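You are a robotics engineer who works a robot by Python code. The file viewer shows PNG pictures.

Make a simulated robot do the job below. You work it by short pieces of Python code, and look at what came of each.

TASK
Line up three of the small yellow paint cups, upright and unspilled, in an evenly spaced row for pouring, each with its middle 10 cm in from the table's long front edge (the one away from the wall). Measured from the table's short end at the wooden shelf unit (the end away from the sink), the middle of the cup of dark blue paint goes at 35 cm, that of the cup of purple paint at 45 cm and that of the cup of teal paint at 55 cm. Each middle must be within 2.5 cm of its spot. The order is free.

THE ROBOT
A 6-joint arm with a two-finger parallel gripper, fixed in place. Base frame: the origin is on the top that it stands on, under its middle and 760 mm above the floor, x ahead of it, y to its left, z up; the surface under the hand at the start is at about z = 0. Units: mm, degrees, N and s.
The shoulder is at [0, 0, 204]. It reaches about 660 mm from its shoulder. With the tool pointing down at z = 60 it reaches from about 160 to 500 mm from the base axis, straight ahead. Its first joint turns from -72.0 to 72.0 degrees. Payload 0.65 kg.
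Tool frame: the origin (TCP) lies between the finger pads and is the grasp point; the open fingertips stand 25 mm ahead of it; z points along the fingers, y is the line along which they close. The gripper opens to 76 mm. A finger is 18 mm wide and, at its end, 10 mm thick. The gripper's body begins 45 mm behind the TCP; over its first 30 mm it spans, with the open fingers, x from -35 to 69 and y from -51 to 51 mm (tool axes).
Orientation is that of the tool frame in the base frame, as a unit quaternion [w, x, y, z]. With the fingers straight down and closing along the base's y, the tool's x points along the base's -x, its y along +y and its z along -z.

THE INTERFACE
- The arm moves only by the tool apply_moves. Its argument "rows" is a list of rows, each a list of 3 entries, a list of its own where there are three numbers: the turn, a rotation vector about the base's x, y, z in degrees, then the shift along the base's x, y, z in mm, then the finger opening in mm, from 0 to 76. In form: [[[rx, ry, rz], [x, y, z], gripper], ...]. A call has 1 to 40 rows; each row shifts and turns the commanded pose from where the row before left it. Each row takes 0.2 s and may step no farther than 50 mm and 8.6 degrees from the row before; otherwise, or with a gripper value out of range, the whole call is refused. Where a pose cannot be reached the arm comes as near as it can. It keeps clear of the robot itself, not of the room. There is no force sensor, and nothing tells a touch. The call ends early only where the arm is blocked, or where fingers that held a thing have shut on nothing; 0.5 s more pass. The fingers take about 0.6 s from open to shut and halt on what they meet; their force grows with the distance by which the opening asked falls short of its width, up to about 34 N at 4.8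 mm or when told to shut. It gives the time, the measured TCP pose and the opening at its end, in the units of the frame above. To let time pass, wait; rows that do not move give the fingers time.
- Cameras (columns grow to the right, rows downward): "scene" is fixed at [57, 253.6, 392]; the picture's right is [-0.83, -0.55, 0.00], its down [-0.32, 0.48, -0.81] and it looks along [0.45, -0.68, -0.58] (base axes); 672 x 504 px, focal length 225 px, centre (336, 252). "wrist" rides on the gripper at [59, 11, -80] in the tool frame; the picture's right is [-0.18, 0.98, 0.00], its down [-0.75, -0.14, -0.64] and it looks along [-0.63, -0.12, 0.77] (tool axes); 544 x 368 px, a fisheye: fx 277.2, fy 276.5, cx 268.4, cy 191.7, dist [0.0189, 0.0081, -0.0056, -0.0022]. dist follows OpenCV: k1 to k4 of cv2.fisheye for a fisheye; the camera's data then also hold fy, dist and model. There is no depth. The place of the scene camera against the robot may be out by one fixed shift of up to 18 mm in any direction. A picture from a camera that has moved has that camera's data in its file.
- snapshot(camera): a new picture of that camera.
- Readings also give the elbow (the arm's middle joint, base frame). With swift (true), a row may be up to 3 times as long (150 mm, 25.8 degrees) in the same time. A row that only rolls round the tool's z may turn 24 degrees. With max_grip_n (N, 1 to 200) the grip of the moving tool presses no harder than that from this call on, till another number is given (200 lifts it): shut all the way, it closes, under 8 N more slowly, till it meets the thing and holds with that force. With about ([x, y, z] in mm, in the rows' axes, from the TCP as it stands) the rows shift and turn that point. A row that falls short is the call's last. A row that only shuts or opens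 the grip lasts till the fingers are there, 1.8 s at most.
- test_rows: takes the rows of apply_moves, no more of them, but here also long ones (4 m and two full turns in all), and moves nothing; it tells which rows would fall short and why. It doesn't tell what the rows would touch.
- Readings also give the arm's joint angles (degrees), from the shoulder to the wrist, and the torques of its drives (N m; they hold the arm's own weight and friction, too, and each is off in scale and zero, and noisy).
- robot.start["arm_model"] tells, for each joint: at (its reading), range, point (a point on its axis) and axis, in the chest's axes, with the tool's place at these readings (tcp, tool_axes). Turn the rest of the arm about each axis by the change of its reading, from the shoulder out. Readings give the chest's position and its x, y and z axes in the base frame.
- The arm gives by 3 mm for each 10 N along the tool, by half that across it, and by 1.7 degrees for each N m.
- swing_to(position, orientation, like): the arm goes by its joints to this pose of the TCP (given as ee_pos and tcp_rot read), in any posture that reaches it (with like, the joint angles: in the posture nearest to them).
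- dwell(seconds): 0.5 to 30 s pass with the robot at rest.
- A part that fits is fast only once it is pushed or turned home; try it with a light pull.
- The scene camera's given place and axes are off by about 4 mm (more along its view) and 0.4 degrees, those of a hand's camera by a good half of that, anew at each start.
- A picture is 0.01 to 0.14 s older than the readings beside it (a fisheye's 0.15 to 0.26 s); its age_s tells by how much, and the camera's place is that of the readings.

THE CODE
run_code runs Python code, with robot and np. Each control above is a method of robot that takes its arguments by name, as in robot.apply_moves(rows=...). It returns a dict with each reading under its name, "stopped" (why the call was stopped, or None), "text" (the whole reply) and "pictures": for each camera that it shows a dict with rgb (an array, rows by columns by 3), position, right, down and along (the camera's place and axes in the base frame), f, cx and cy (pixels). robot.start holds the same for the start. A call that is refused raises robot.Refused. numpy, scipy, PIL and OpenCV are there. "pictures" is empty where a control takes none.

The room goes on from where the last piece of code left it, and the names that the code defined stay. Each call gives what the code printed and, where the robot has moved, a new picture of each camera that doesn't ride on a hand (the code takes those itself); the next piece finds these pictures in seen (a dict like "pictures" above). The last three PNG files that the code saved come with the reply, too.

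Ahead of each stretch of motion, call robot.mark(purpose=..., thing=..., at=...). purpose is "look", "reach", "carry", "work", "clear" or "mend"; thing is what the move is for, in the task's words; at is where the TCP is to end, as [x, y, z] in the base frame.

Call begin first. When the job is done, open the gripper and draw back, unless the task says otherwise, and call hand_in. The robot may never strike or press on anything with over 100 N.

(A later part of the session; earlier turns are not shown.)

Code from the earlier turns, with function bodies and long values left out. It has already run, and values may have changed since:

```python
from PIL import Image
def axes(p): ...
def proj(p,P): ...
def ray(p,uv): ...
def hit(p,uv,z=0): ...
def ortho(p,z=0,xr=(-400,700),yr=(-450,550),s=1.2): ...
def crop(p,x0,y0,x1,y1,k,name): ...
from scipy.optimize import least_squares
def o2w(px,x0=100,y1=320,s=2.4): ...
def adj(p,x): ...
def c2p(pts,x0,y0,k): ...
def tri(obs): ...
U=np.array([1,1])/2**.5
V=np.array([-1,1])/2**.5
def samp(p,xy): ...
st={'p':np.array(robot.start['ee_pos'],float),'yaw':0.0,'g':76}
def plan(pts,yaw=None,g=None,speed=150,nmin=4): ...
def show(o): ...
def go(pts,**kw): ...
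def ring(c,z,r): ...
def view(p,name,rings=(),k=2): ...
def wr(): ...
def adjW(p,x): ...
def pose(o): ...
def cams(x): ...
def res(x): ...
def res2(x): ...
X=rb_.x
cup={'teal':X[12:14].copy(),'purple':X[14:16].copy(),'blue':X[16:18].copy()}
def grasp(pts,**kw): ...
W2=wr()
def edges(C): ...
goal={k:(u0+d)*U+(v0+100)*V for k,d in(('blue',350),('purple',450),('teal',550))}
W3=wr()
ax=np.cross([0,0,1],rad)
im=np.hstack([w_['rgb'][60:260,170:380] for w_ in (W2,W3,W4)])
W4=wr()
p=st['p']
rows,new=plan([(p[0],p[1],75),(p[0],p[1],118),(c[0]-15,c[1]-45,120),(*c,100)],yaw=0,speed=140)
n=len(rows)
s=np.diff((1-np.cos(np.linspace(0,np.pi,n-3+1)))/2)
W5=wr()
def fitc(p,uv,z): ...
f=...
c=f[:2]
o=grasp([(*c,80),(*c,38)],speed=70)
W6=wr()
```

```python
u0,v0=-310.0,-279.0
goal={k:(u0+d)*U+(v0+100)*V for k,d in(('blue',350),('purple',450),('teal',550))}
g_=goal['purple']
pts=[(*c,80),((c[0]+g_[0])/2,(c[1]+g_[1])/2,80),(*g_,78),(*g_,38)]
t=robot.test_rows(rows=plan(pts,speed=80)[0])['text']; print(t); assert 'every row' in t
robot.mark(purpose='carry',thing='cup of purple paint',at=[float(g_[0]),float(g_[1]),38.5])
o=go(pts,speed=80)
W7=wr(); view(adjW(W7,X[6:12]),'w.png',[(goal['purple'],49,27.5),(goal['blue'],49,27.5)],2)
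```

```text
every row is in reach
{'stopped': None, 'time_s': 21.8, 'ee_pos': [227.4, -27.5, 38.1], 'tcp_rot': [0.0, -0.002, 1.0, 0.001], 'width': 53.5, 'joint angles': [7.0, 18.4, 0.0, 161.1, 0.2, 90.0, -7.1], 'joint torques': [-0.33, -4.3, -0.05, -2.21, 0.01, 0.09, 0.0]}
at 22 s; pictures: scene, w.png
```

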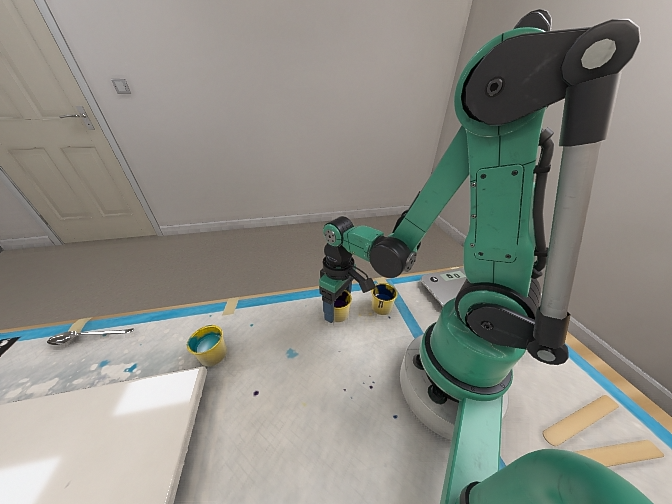

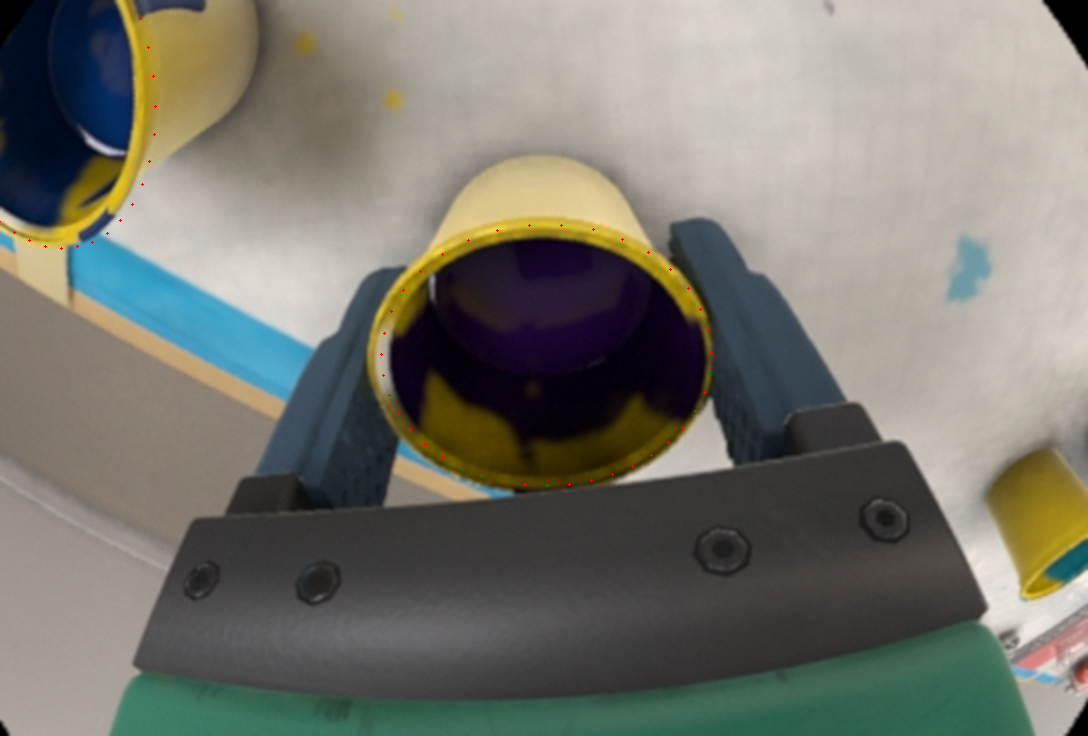

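```python
robot.mark(purpose='clear',thing='cup of purple paint',at=[float(g_[0]),float(g_[1]),100])
o=robot.apply_moves(rows=[[[0,0,0],[0,0,0],76]]); st['g']=76; show(o); assert o['width']>72
c=np.array([366.0,178.0])
robot.mark(purpose='reach',thing='cup of teal paint',at=[float(c[0]),float(c[1]),38])
p=st['p']; o=go([(p[0],p[1],75),(p[0],p[1],118),(c[0]-25,c[1]-40,120),(*c,100)],yaw=-42,speed=140)
W8=wr(); view(adjW(W8,X[6:12]),'w.png',[(c,49,27.5)],3)
```

```text
{'stopped': None, 'time_s': 22.5, 'ee_pos': [227.3, -27.5, 38.2], 'tcp_rot': [0.0, -0.002, 1.0, 0.001], 'width': 75.5, 'joint angles': [7.0, 18.3, 0.0, 161.1, 0.2, 90.0, -7.1], 'joint torques': [-0.04, -4.03, -0.07, -2.09, -0.03, 0.0, 0.01]}
{'stopped': None, 'time_s': 25.3, 'ee_pos': [365.5, 178.5, 99.8], 'tcp_rot': [0.001, 0.358, 0.934, 0.0], 'width': 75.5, 'joint angles': [-26.1, 40.3, 0.0, 117.0, -0.1, 90.0, 68.0], 'joint torques': [-0.04, -7.9, 0.04, -3.66, -0.05, -0.09, 0.0]}
at 25 s; pictures: scene, w.png
```

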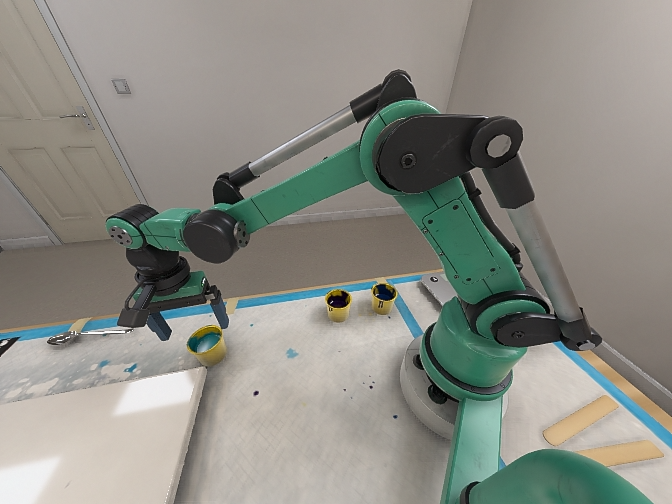

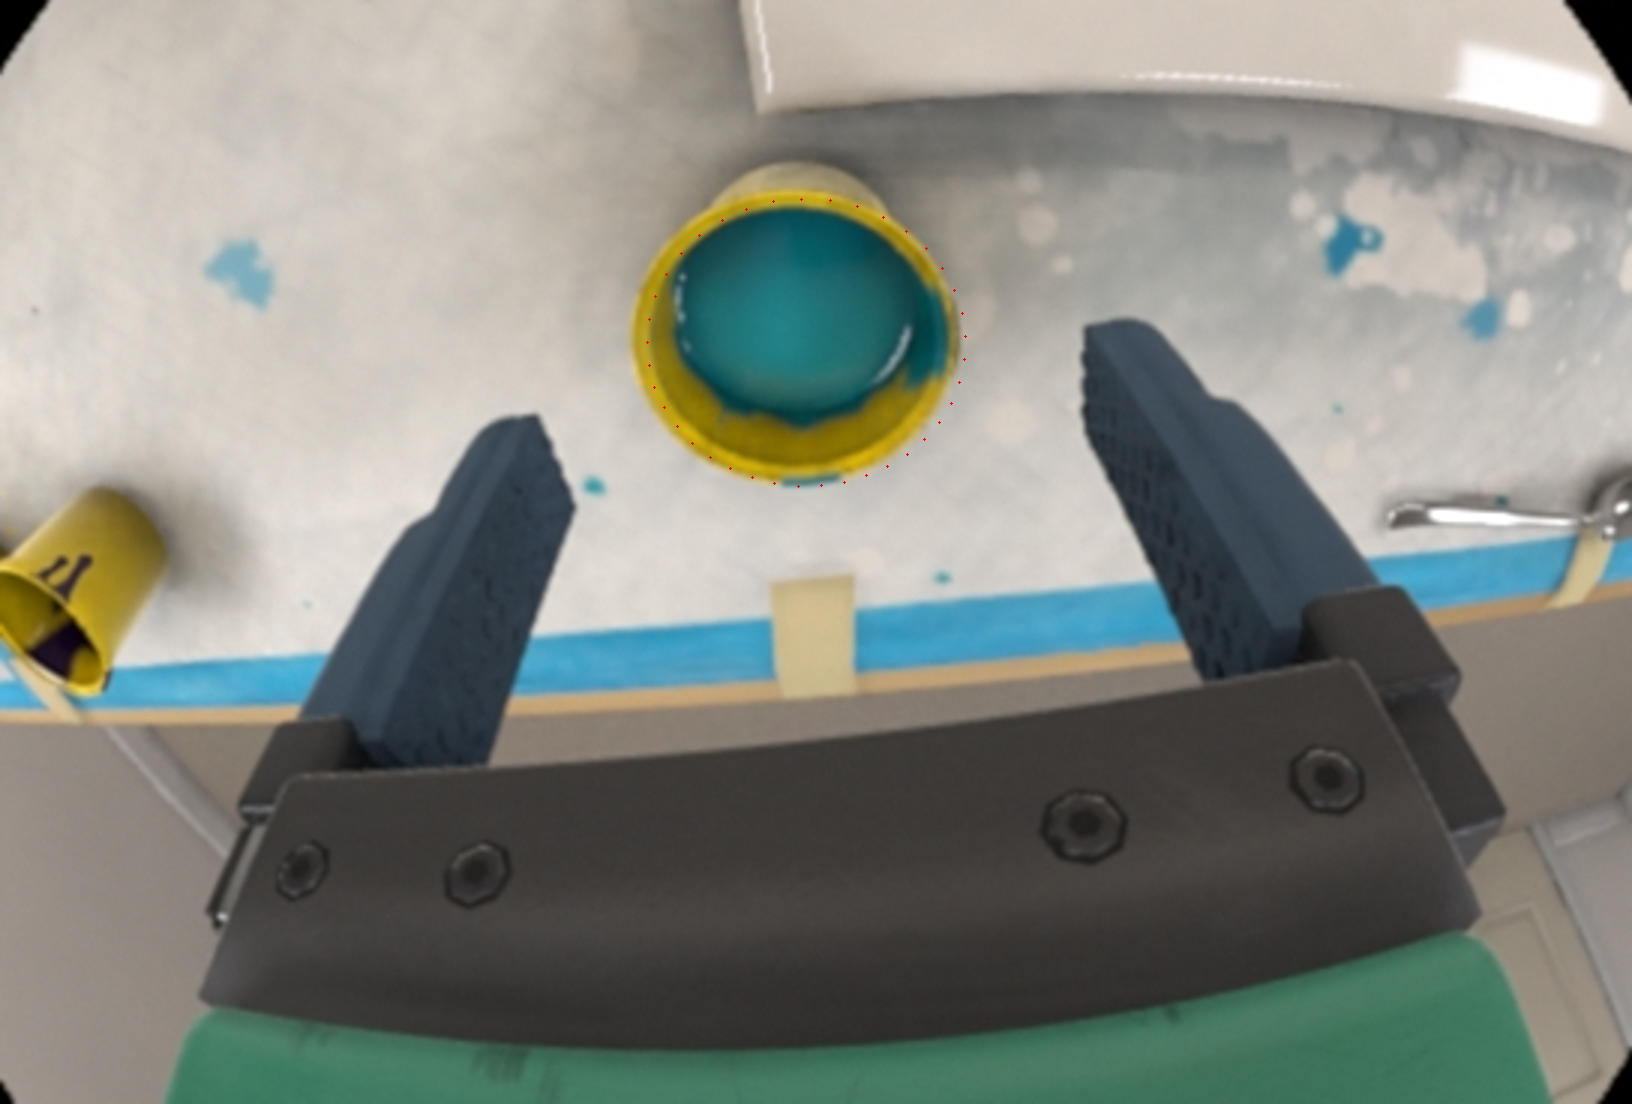

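```python
f=fitc(adjW(W8,X[6:12]),c2p([(631,335),(655,262),(715,210),(795,189),(878,208),(935,260),(960,330),(938,405),(878,460),(795,484),(708,464),(652,410)],0,0,3),49.5); print(f)
c=f[:2]
robot.mark(purpose='reach',thing='cup of teal paint',at=[float(c[0]),float(c[1]),38])
o=grasp([(*c,80),(*c,38)],speed=70)
W9=wr(); view(adjW(W9,X[6:12]),'w.png',[(c,49,27.5)],2)
```

```text
[363.62785051 177.75532137  27.98809404]
{'stopped': None, 'time_s': 28.5, 'ee_pos': [363.4, 177.8, 37.5], 'tcp_rot': [0.0, 0.357, 0.934, 0.0], 'width': 54.0, 'joint angles': [-26.2, 49.8, 0.0, 130.5, -0.1, 89.9, 68.1], 'joint torques': [0.16, -7.79, 0.0, -3.6, 0.01, -0.03, 0.02]}
at 29 s; pictures: scene, w.png
```

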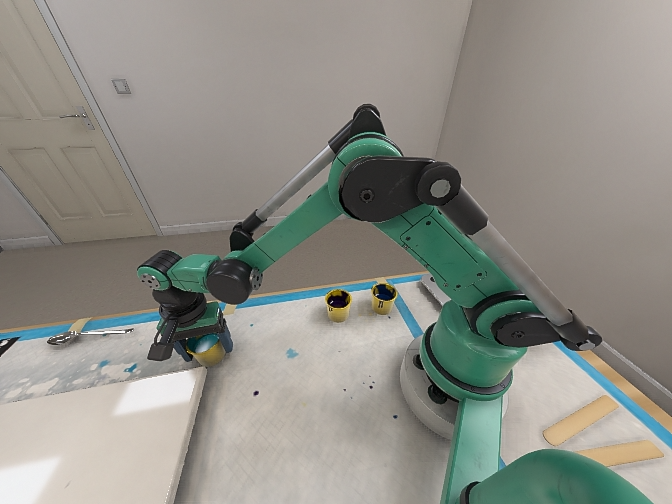

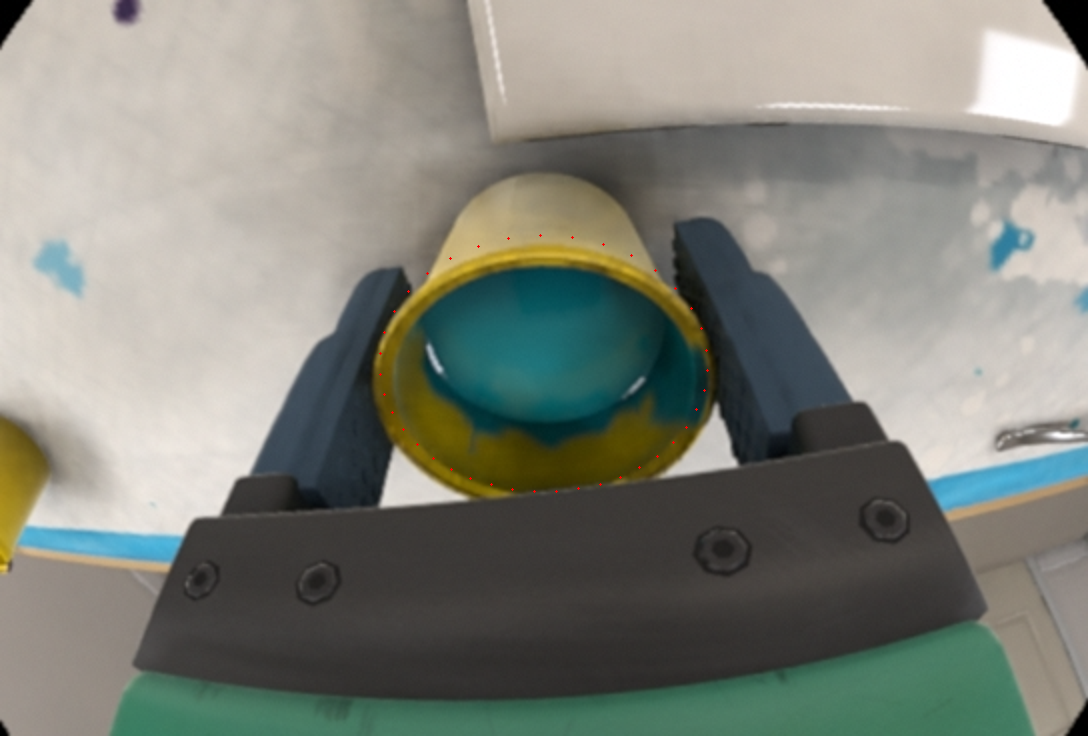

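```python
g_=goal['teal']+1.5*V
pts=[(*c,78),((c[0]+g_[0])/2,(c[1]+g_[1])/2,78),(*g_,76),(*g_,37.3)]
t=robot.test_rows(rows=plan(pts,speed=72)[0])['text']; print(t); assert 'every row' in t
robot.mark(purpose='carry',thing='cup of teal paint',at=[float(g_[0]),float(g_[1]),37.5])
o=go(pts,speed=72)
W10=wr(); view(adjW(W10,X[6:12]),'w.png',[(goal[k],49,27.5) for k in goal],2)
```

```text
every row is in reach
{'stopped': None, 'time_s': 31.7, 'ee_pos': [295.3, 45.9, 37.6], 'tcp_rot': [0.0, 0.357, 0.934, 0.0], 'width': 54.0, 'joint angles': [-8.8, 30.0, 0.0, 150.4, -0.1, 89.9, 50.6], 'joint torques': [0.04, -4.94, -0.02, -2.4, -0.01, 0.0, 0.02]}
at 32 s; pictures: scene, w.png
```

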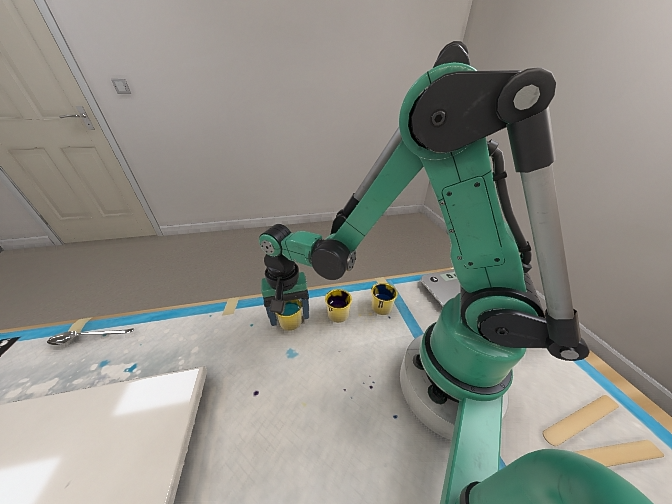

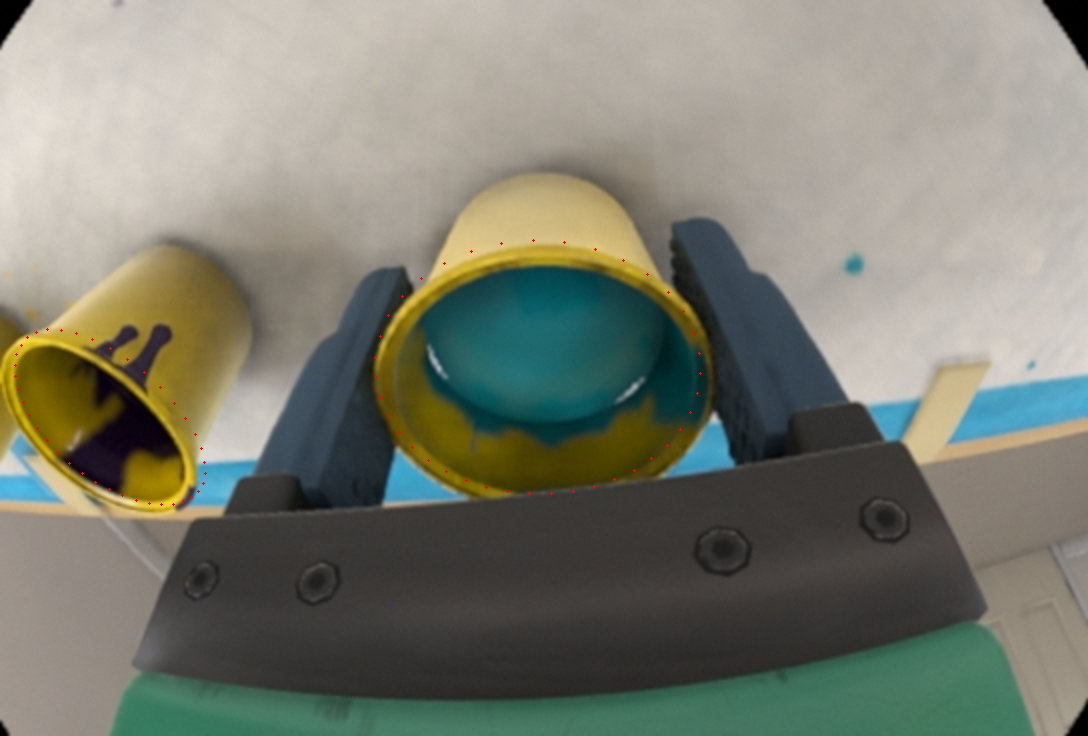

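```python
p=st['p']; e=[float(p[0]-10),float(p[1]+30),190]
robot.mark(purpose='clear',thing='cup of teal paint',at=e)
rows,new=plan([(p[0],p[1],100),(p[0],p[1],140),e],g=76,speed=120)
o=robot.apply_moves(rows=[[[0,0,0],[0,0,0],76]]+rows); st.update(new); show(o)
W11=adjW(wr(),X[6:12]); view(W11,'w.png',[(goal[k],49,27.5) for k in goal],2)
SF=adj(robot.snapshot(camera='scene')['pictures']['scene'],X[:6])
Image.fromarray(ortho(SF,z=49,xr=(80,380),yr=(-170,130),s=3)).save('o1.png')
crop(SF,180,260,440,420,5,'c.png')
```

```text
{'stopped': None, 'time_s': 34.1, 'ee_pos': [286.3, 76.4, 190.8], 'tcp_rot': [0.001, 0.357, 0.934, 0.0], 'width': 76.3, 'joint angles': [-14.9, 0.5, 0.0, 103.4, -0.1, 89.9, 56.7], 'joint torques': [0.24, -4.23, 0.01, -4.06, 0.08, 0.0, -0.01]}
at 34 s; pictures: scene, w.png, o1.png, c.png
```

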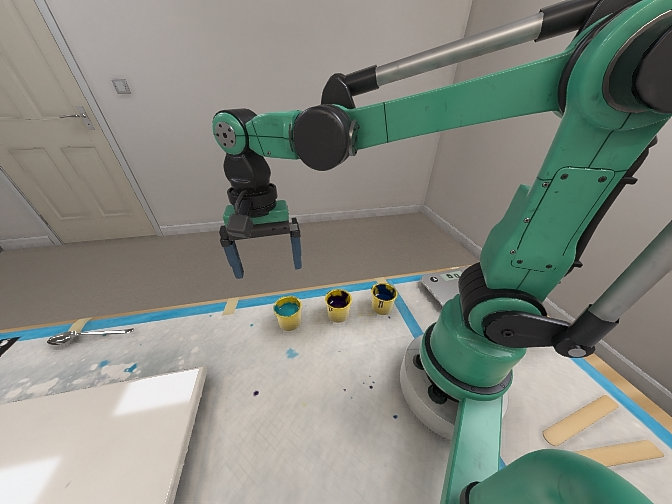

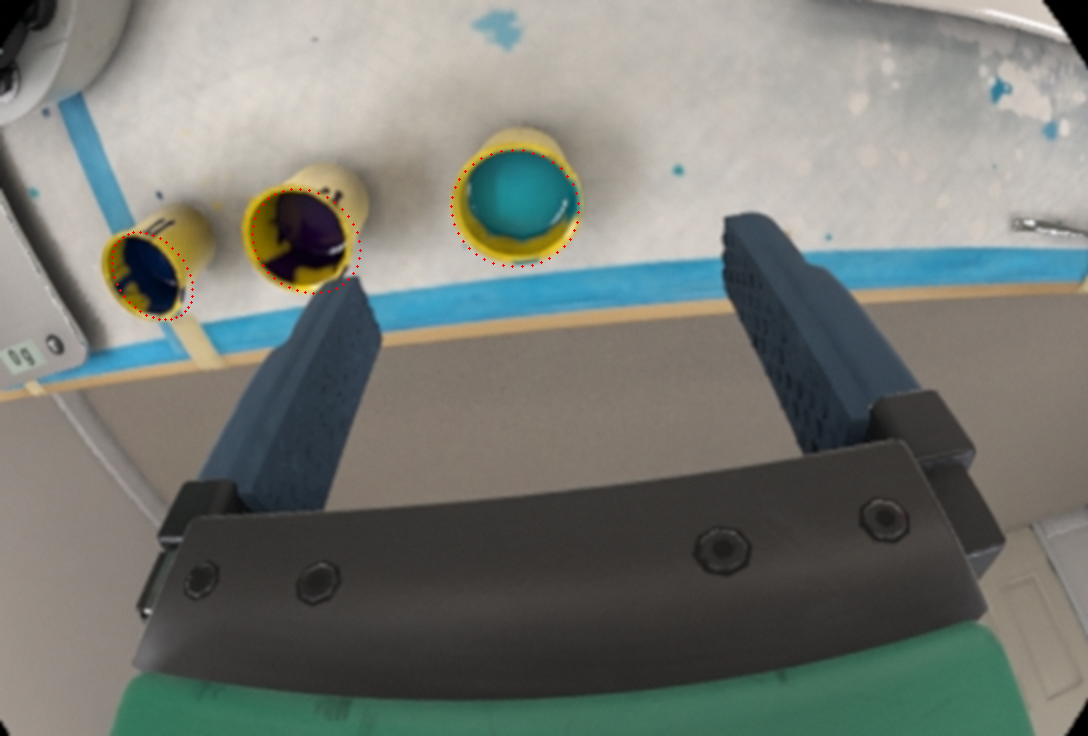

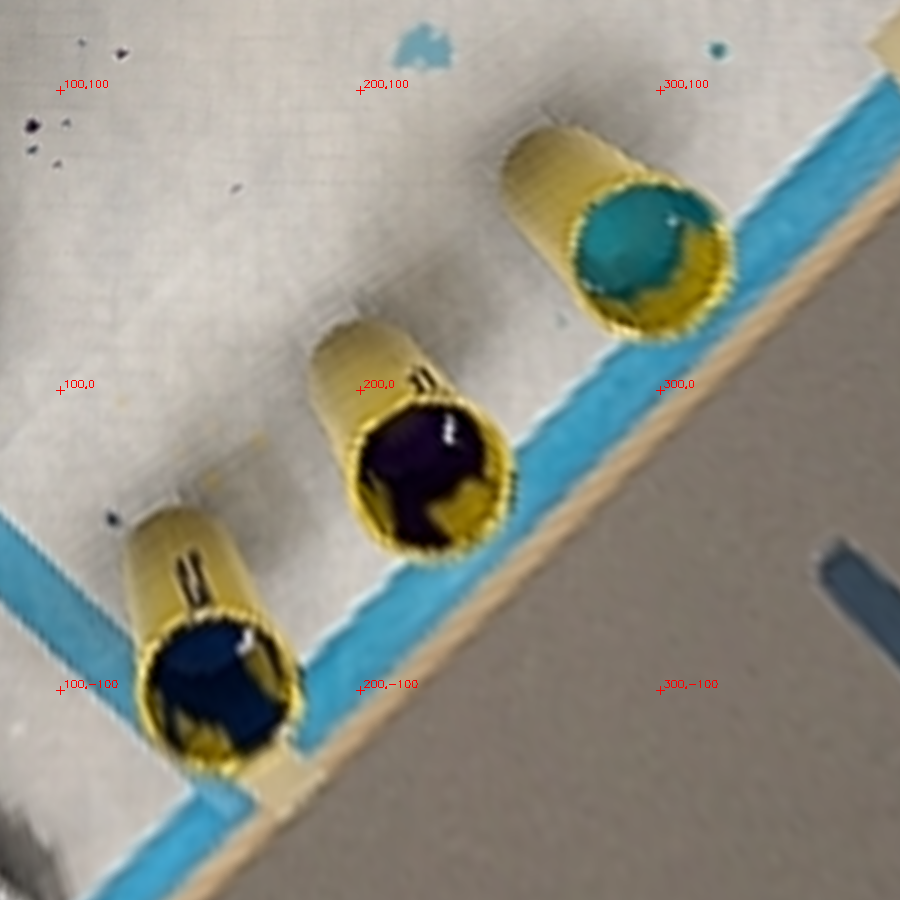

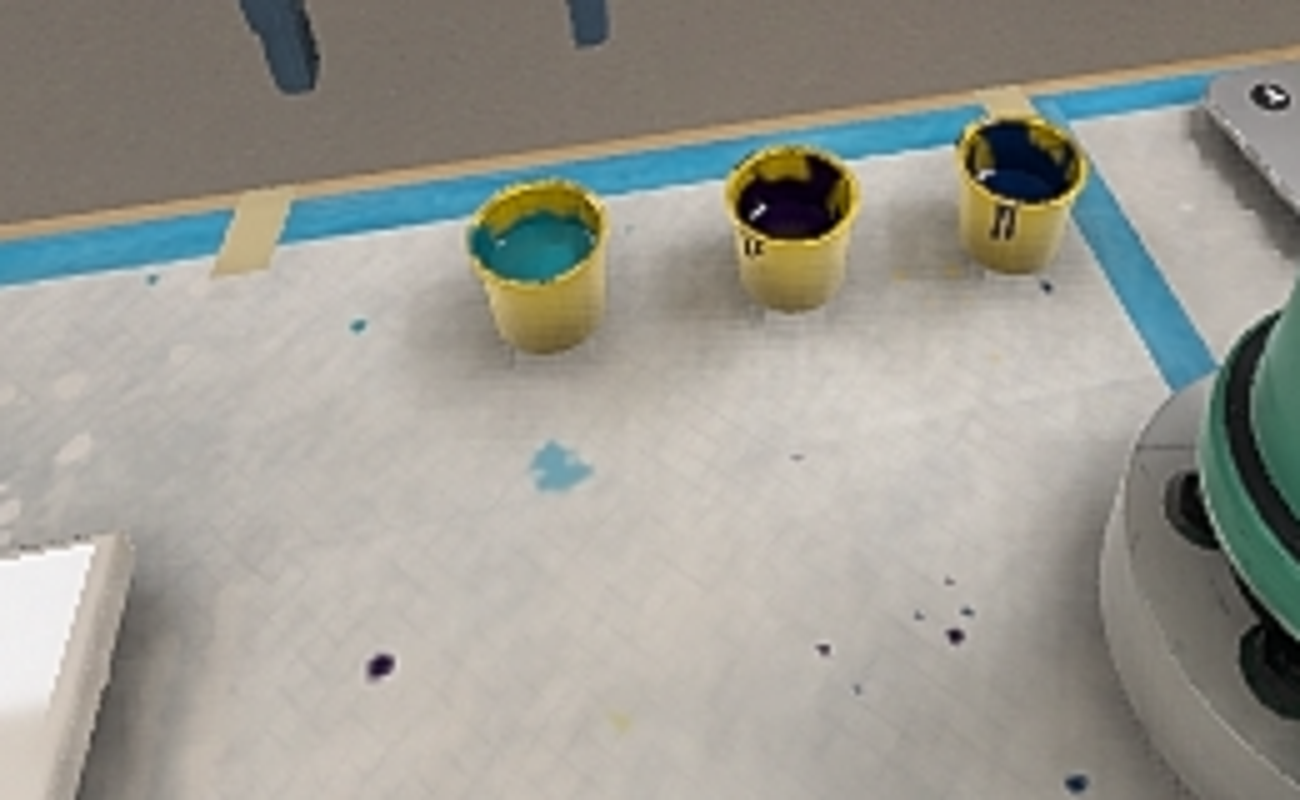

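Request:
hand_in()

```text
Handed in.
```

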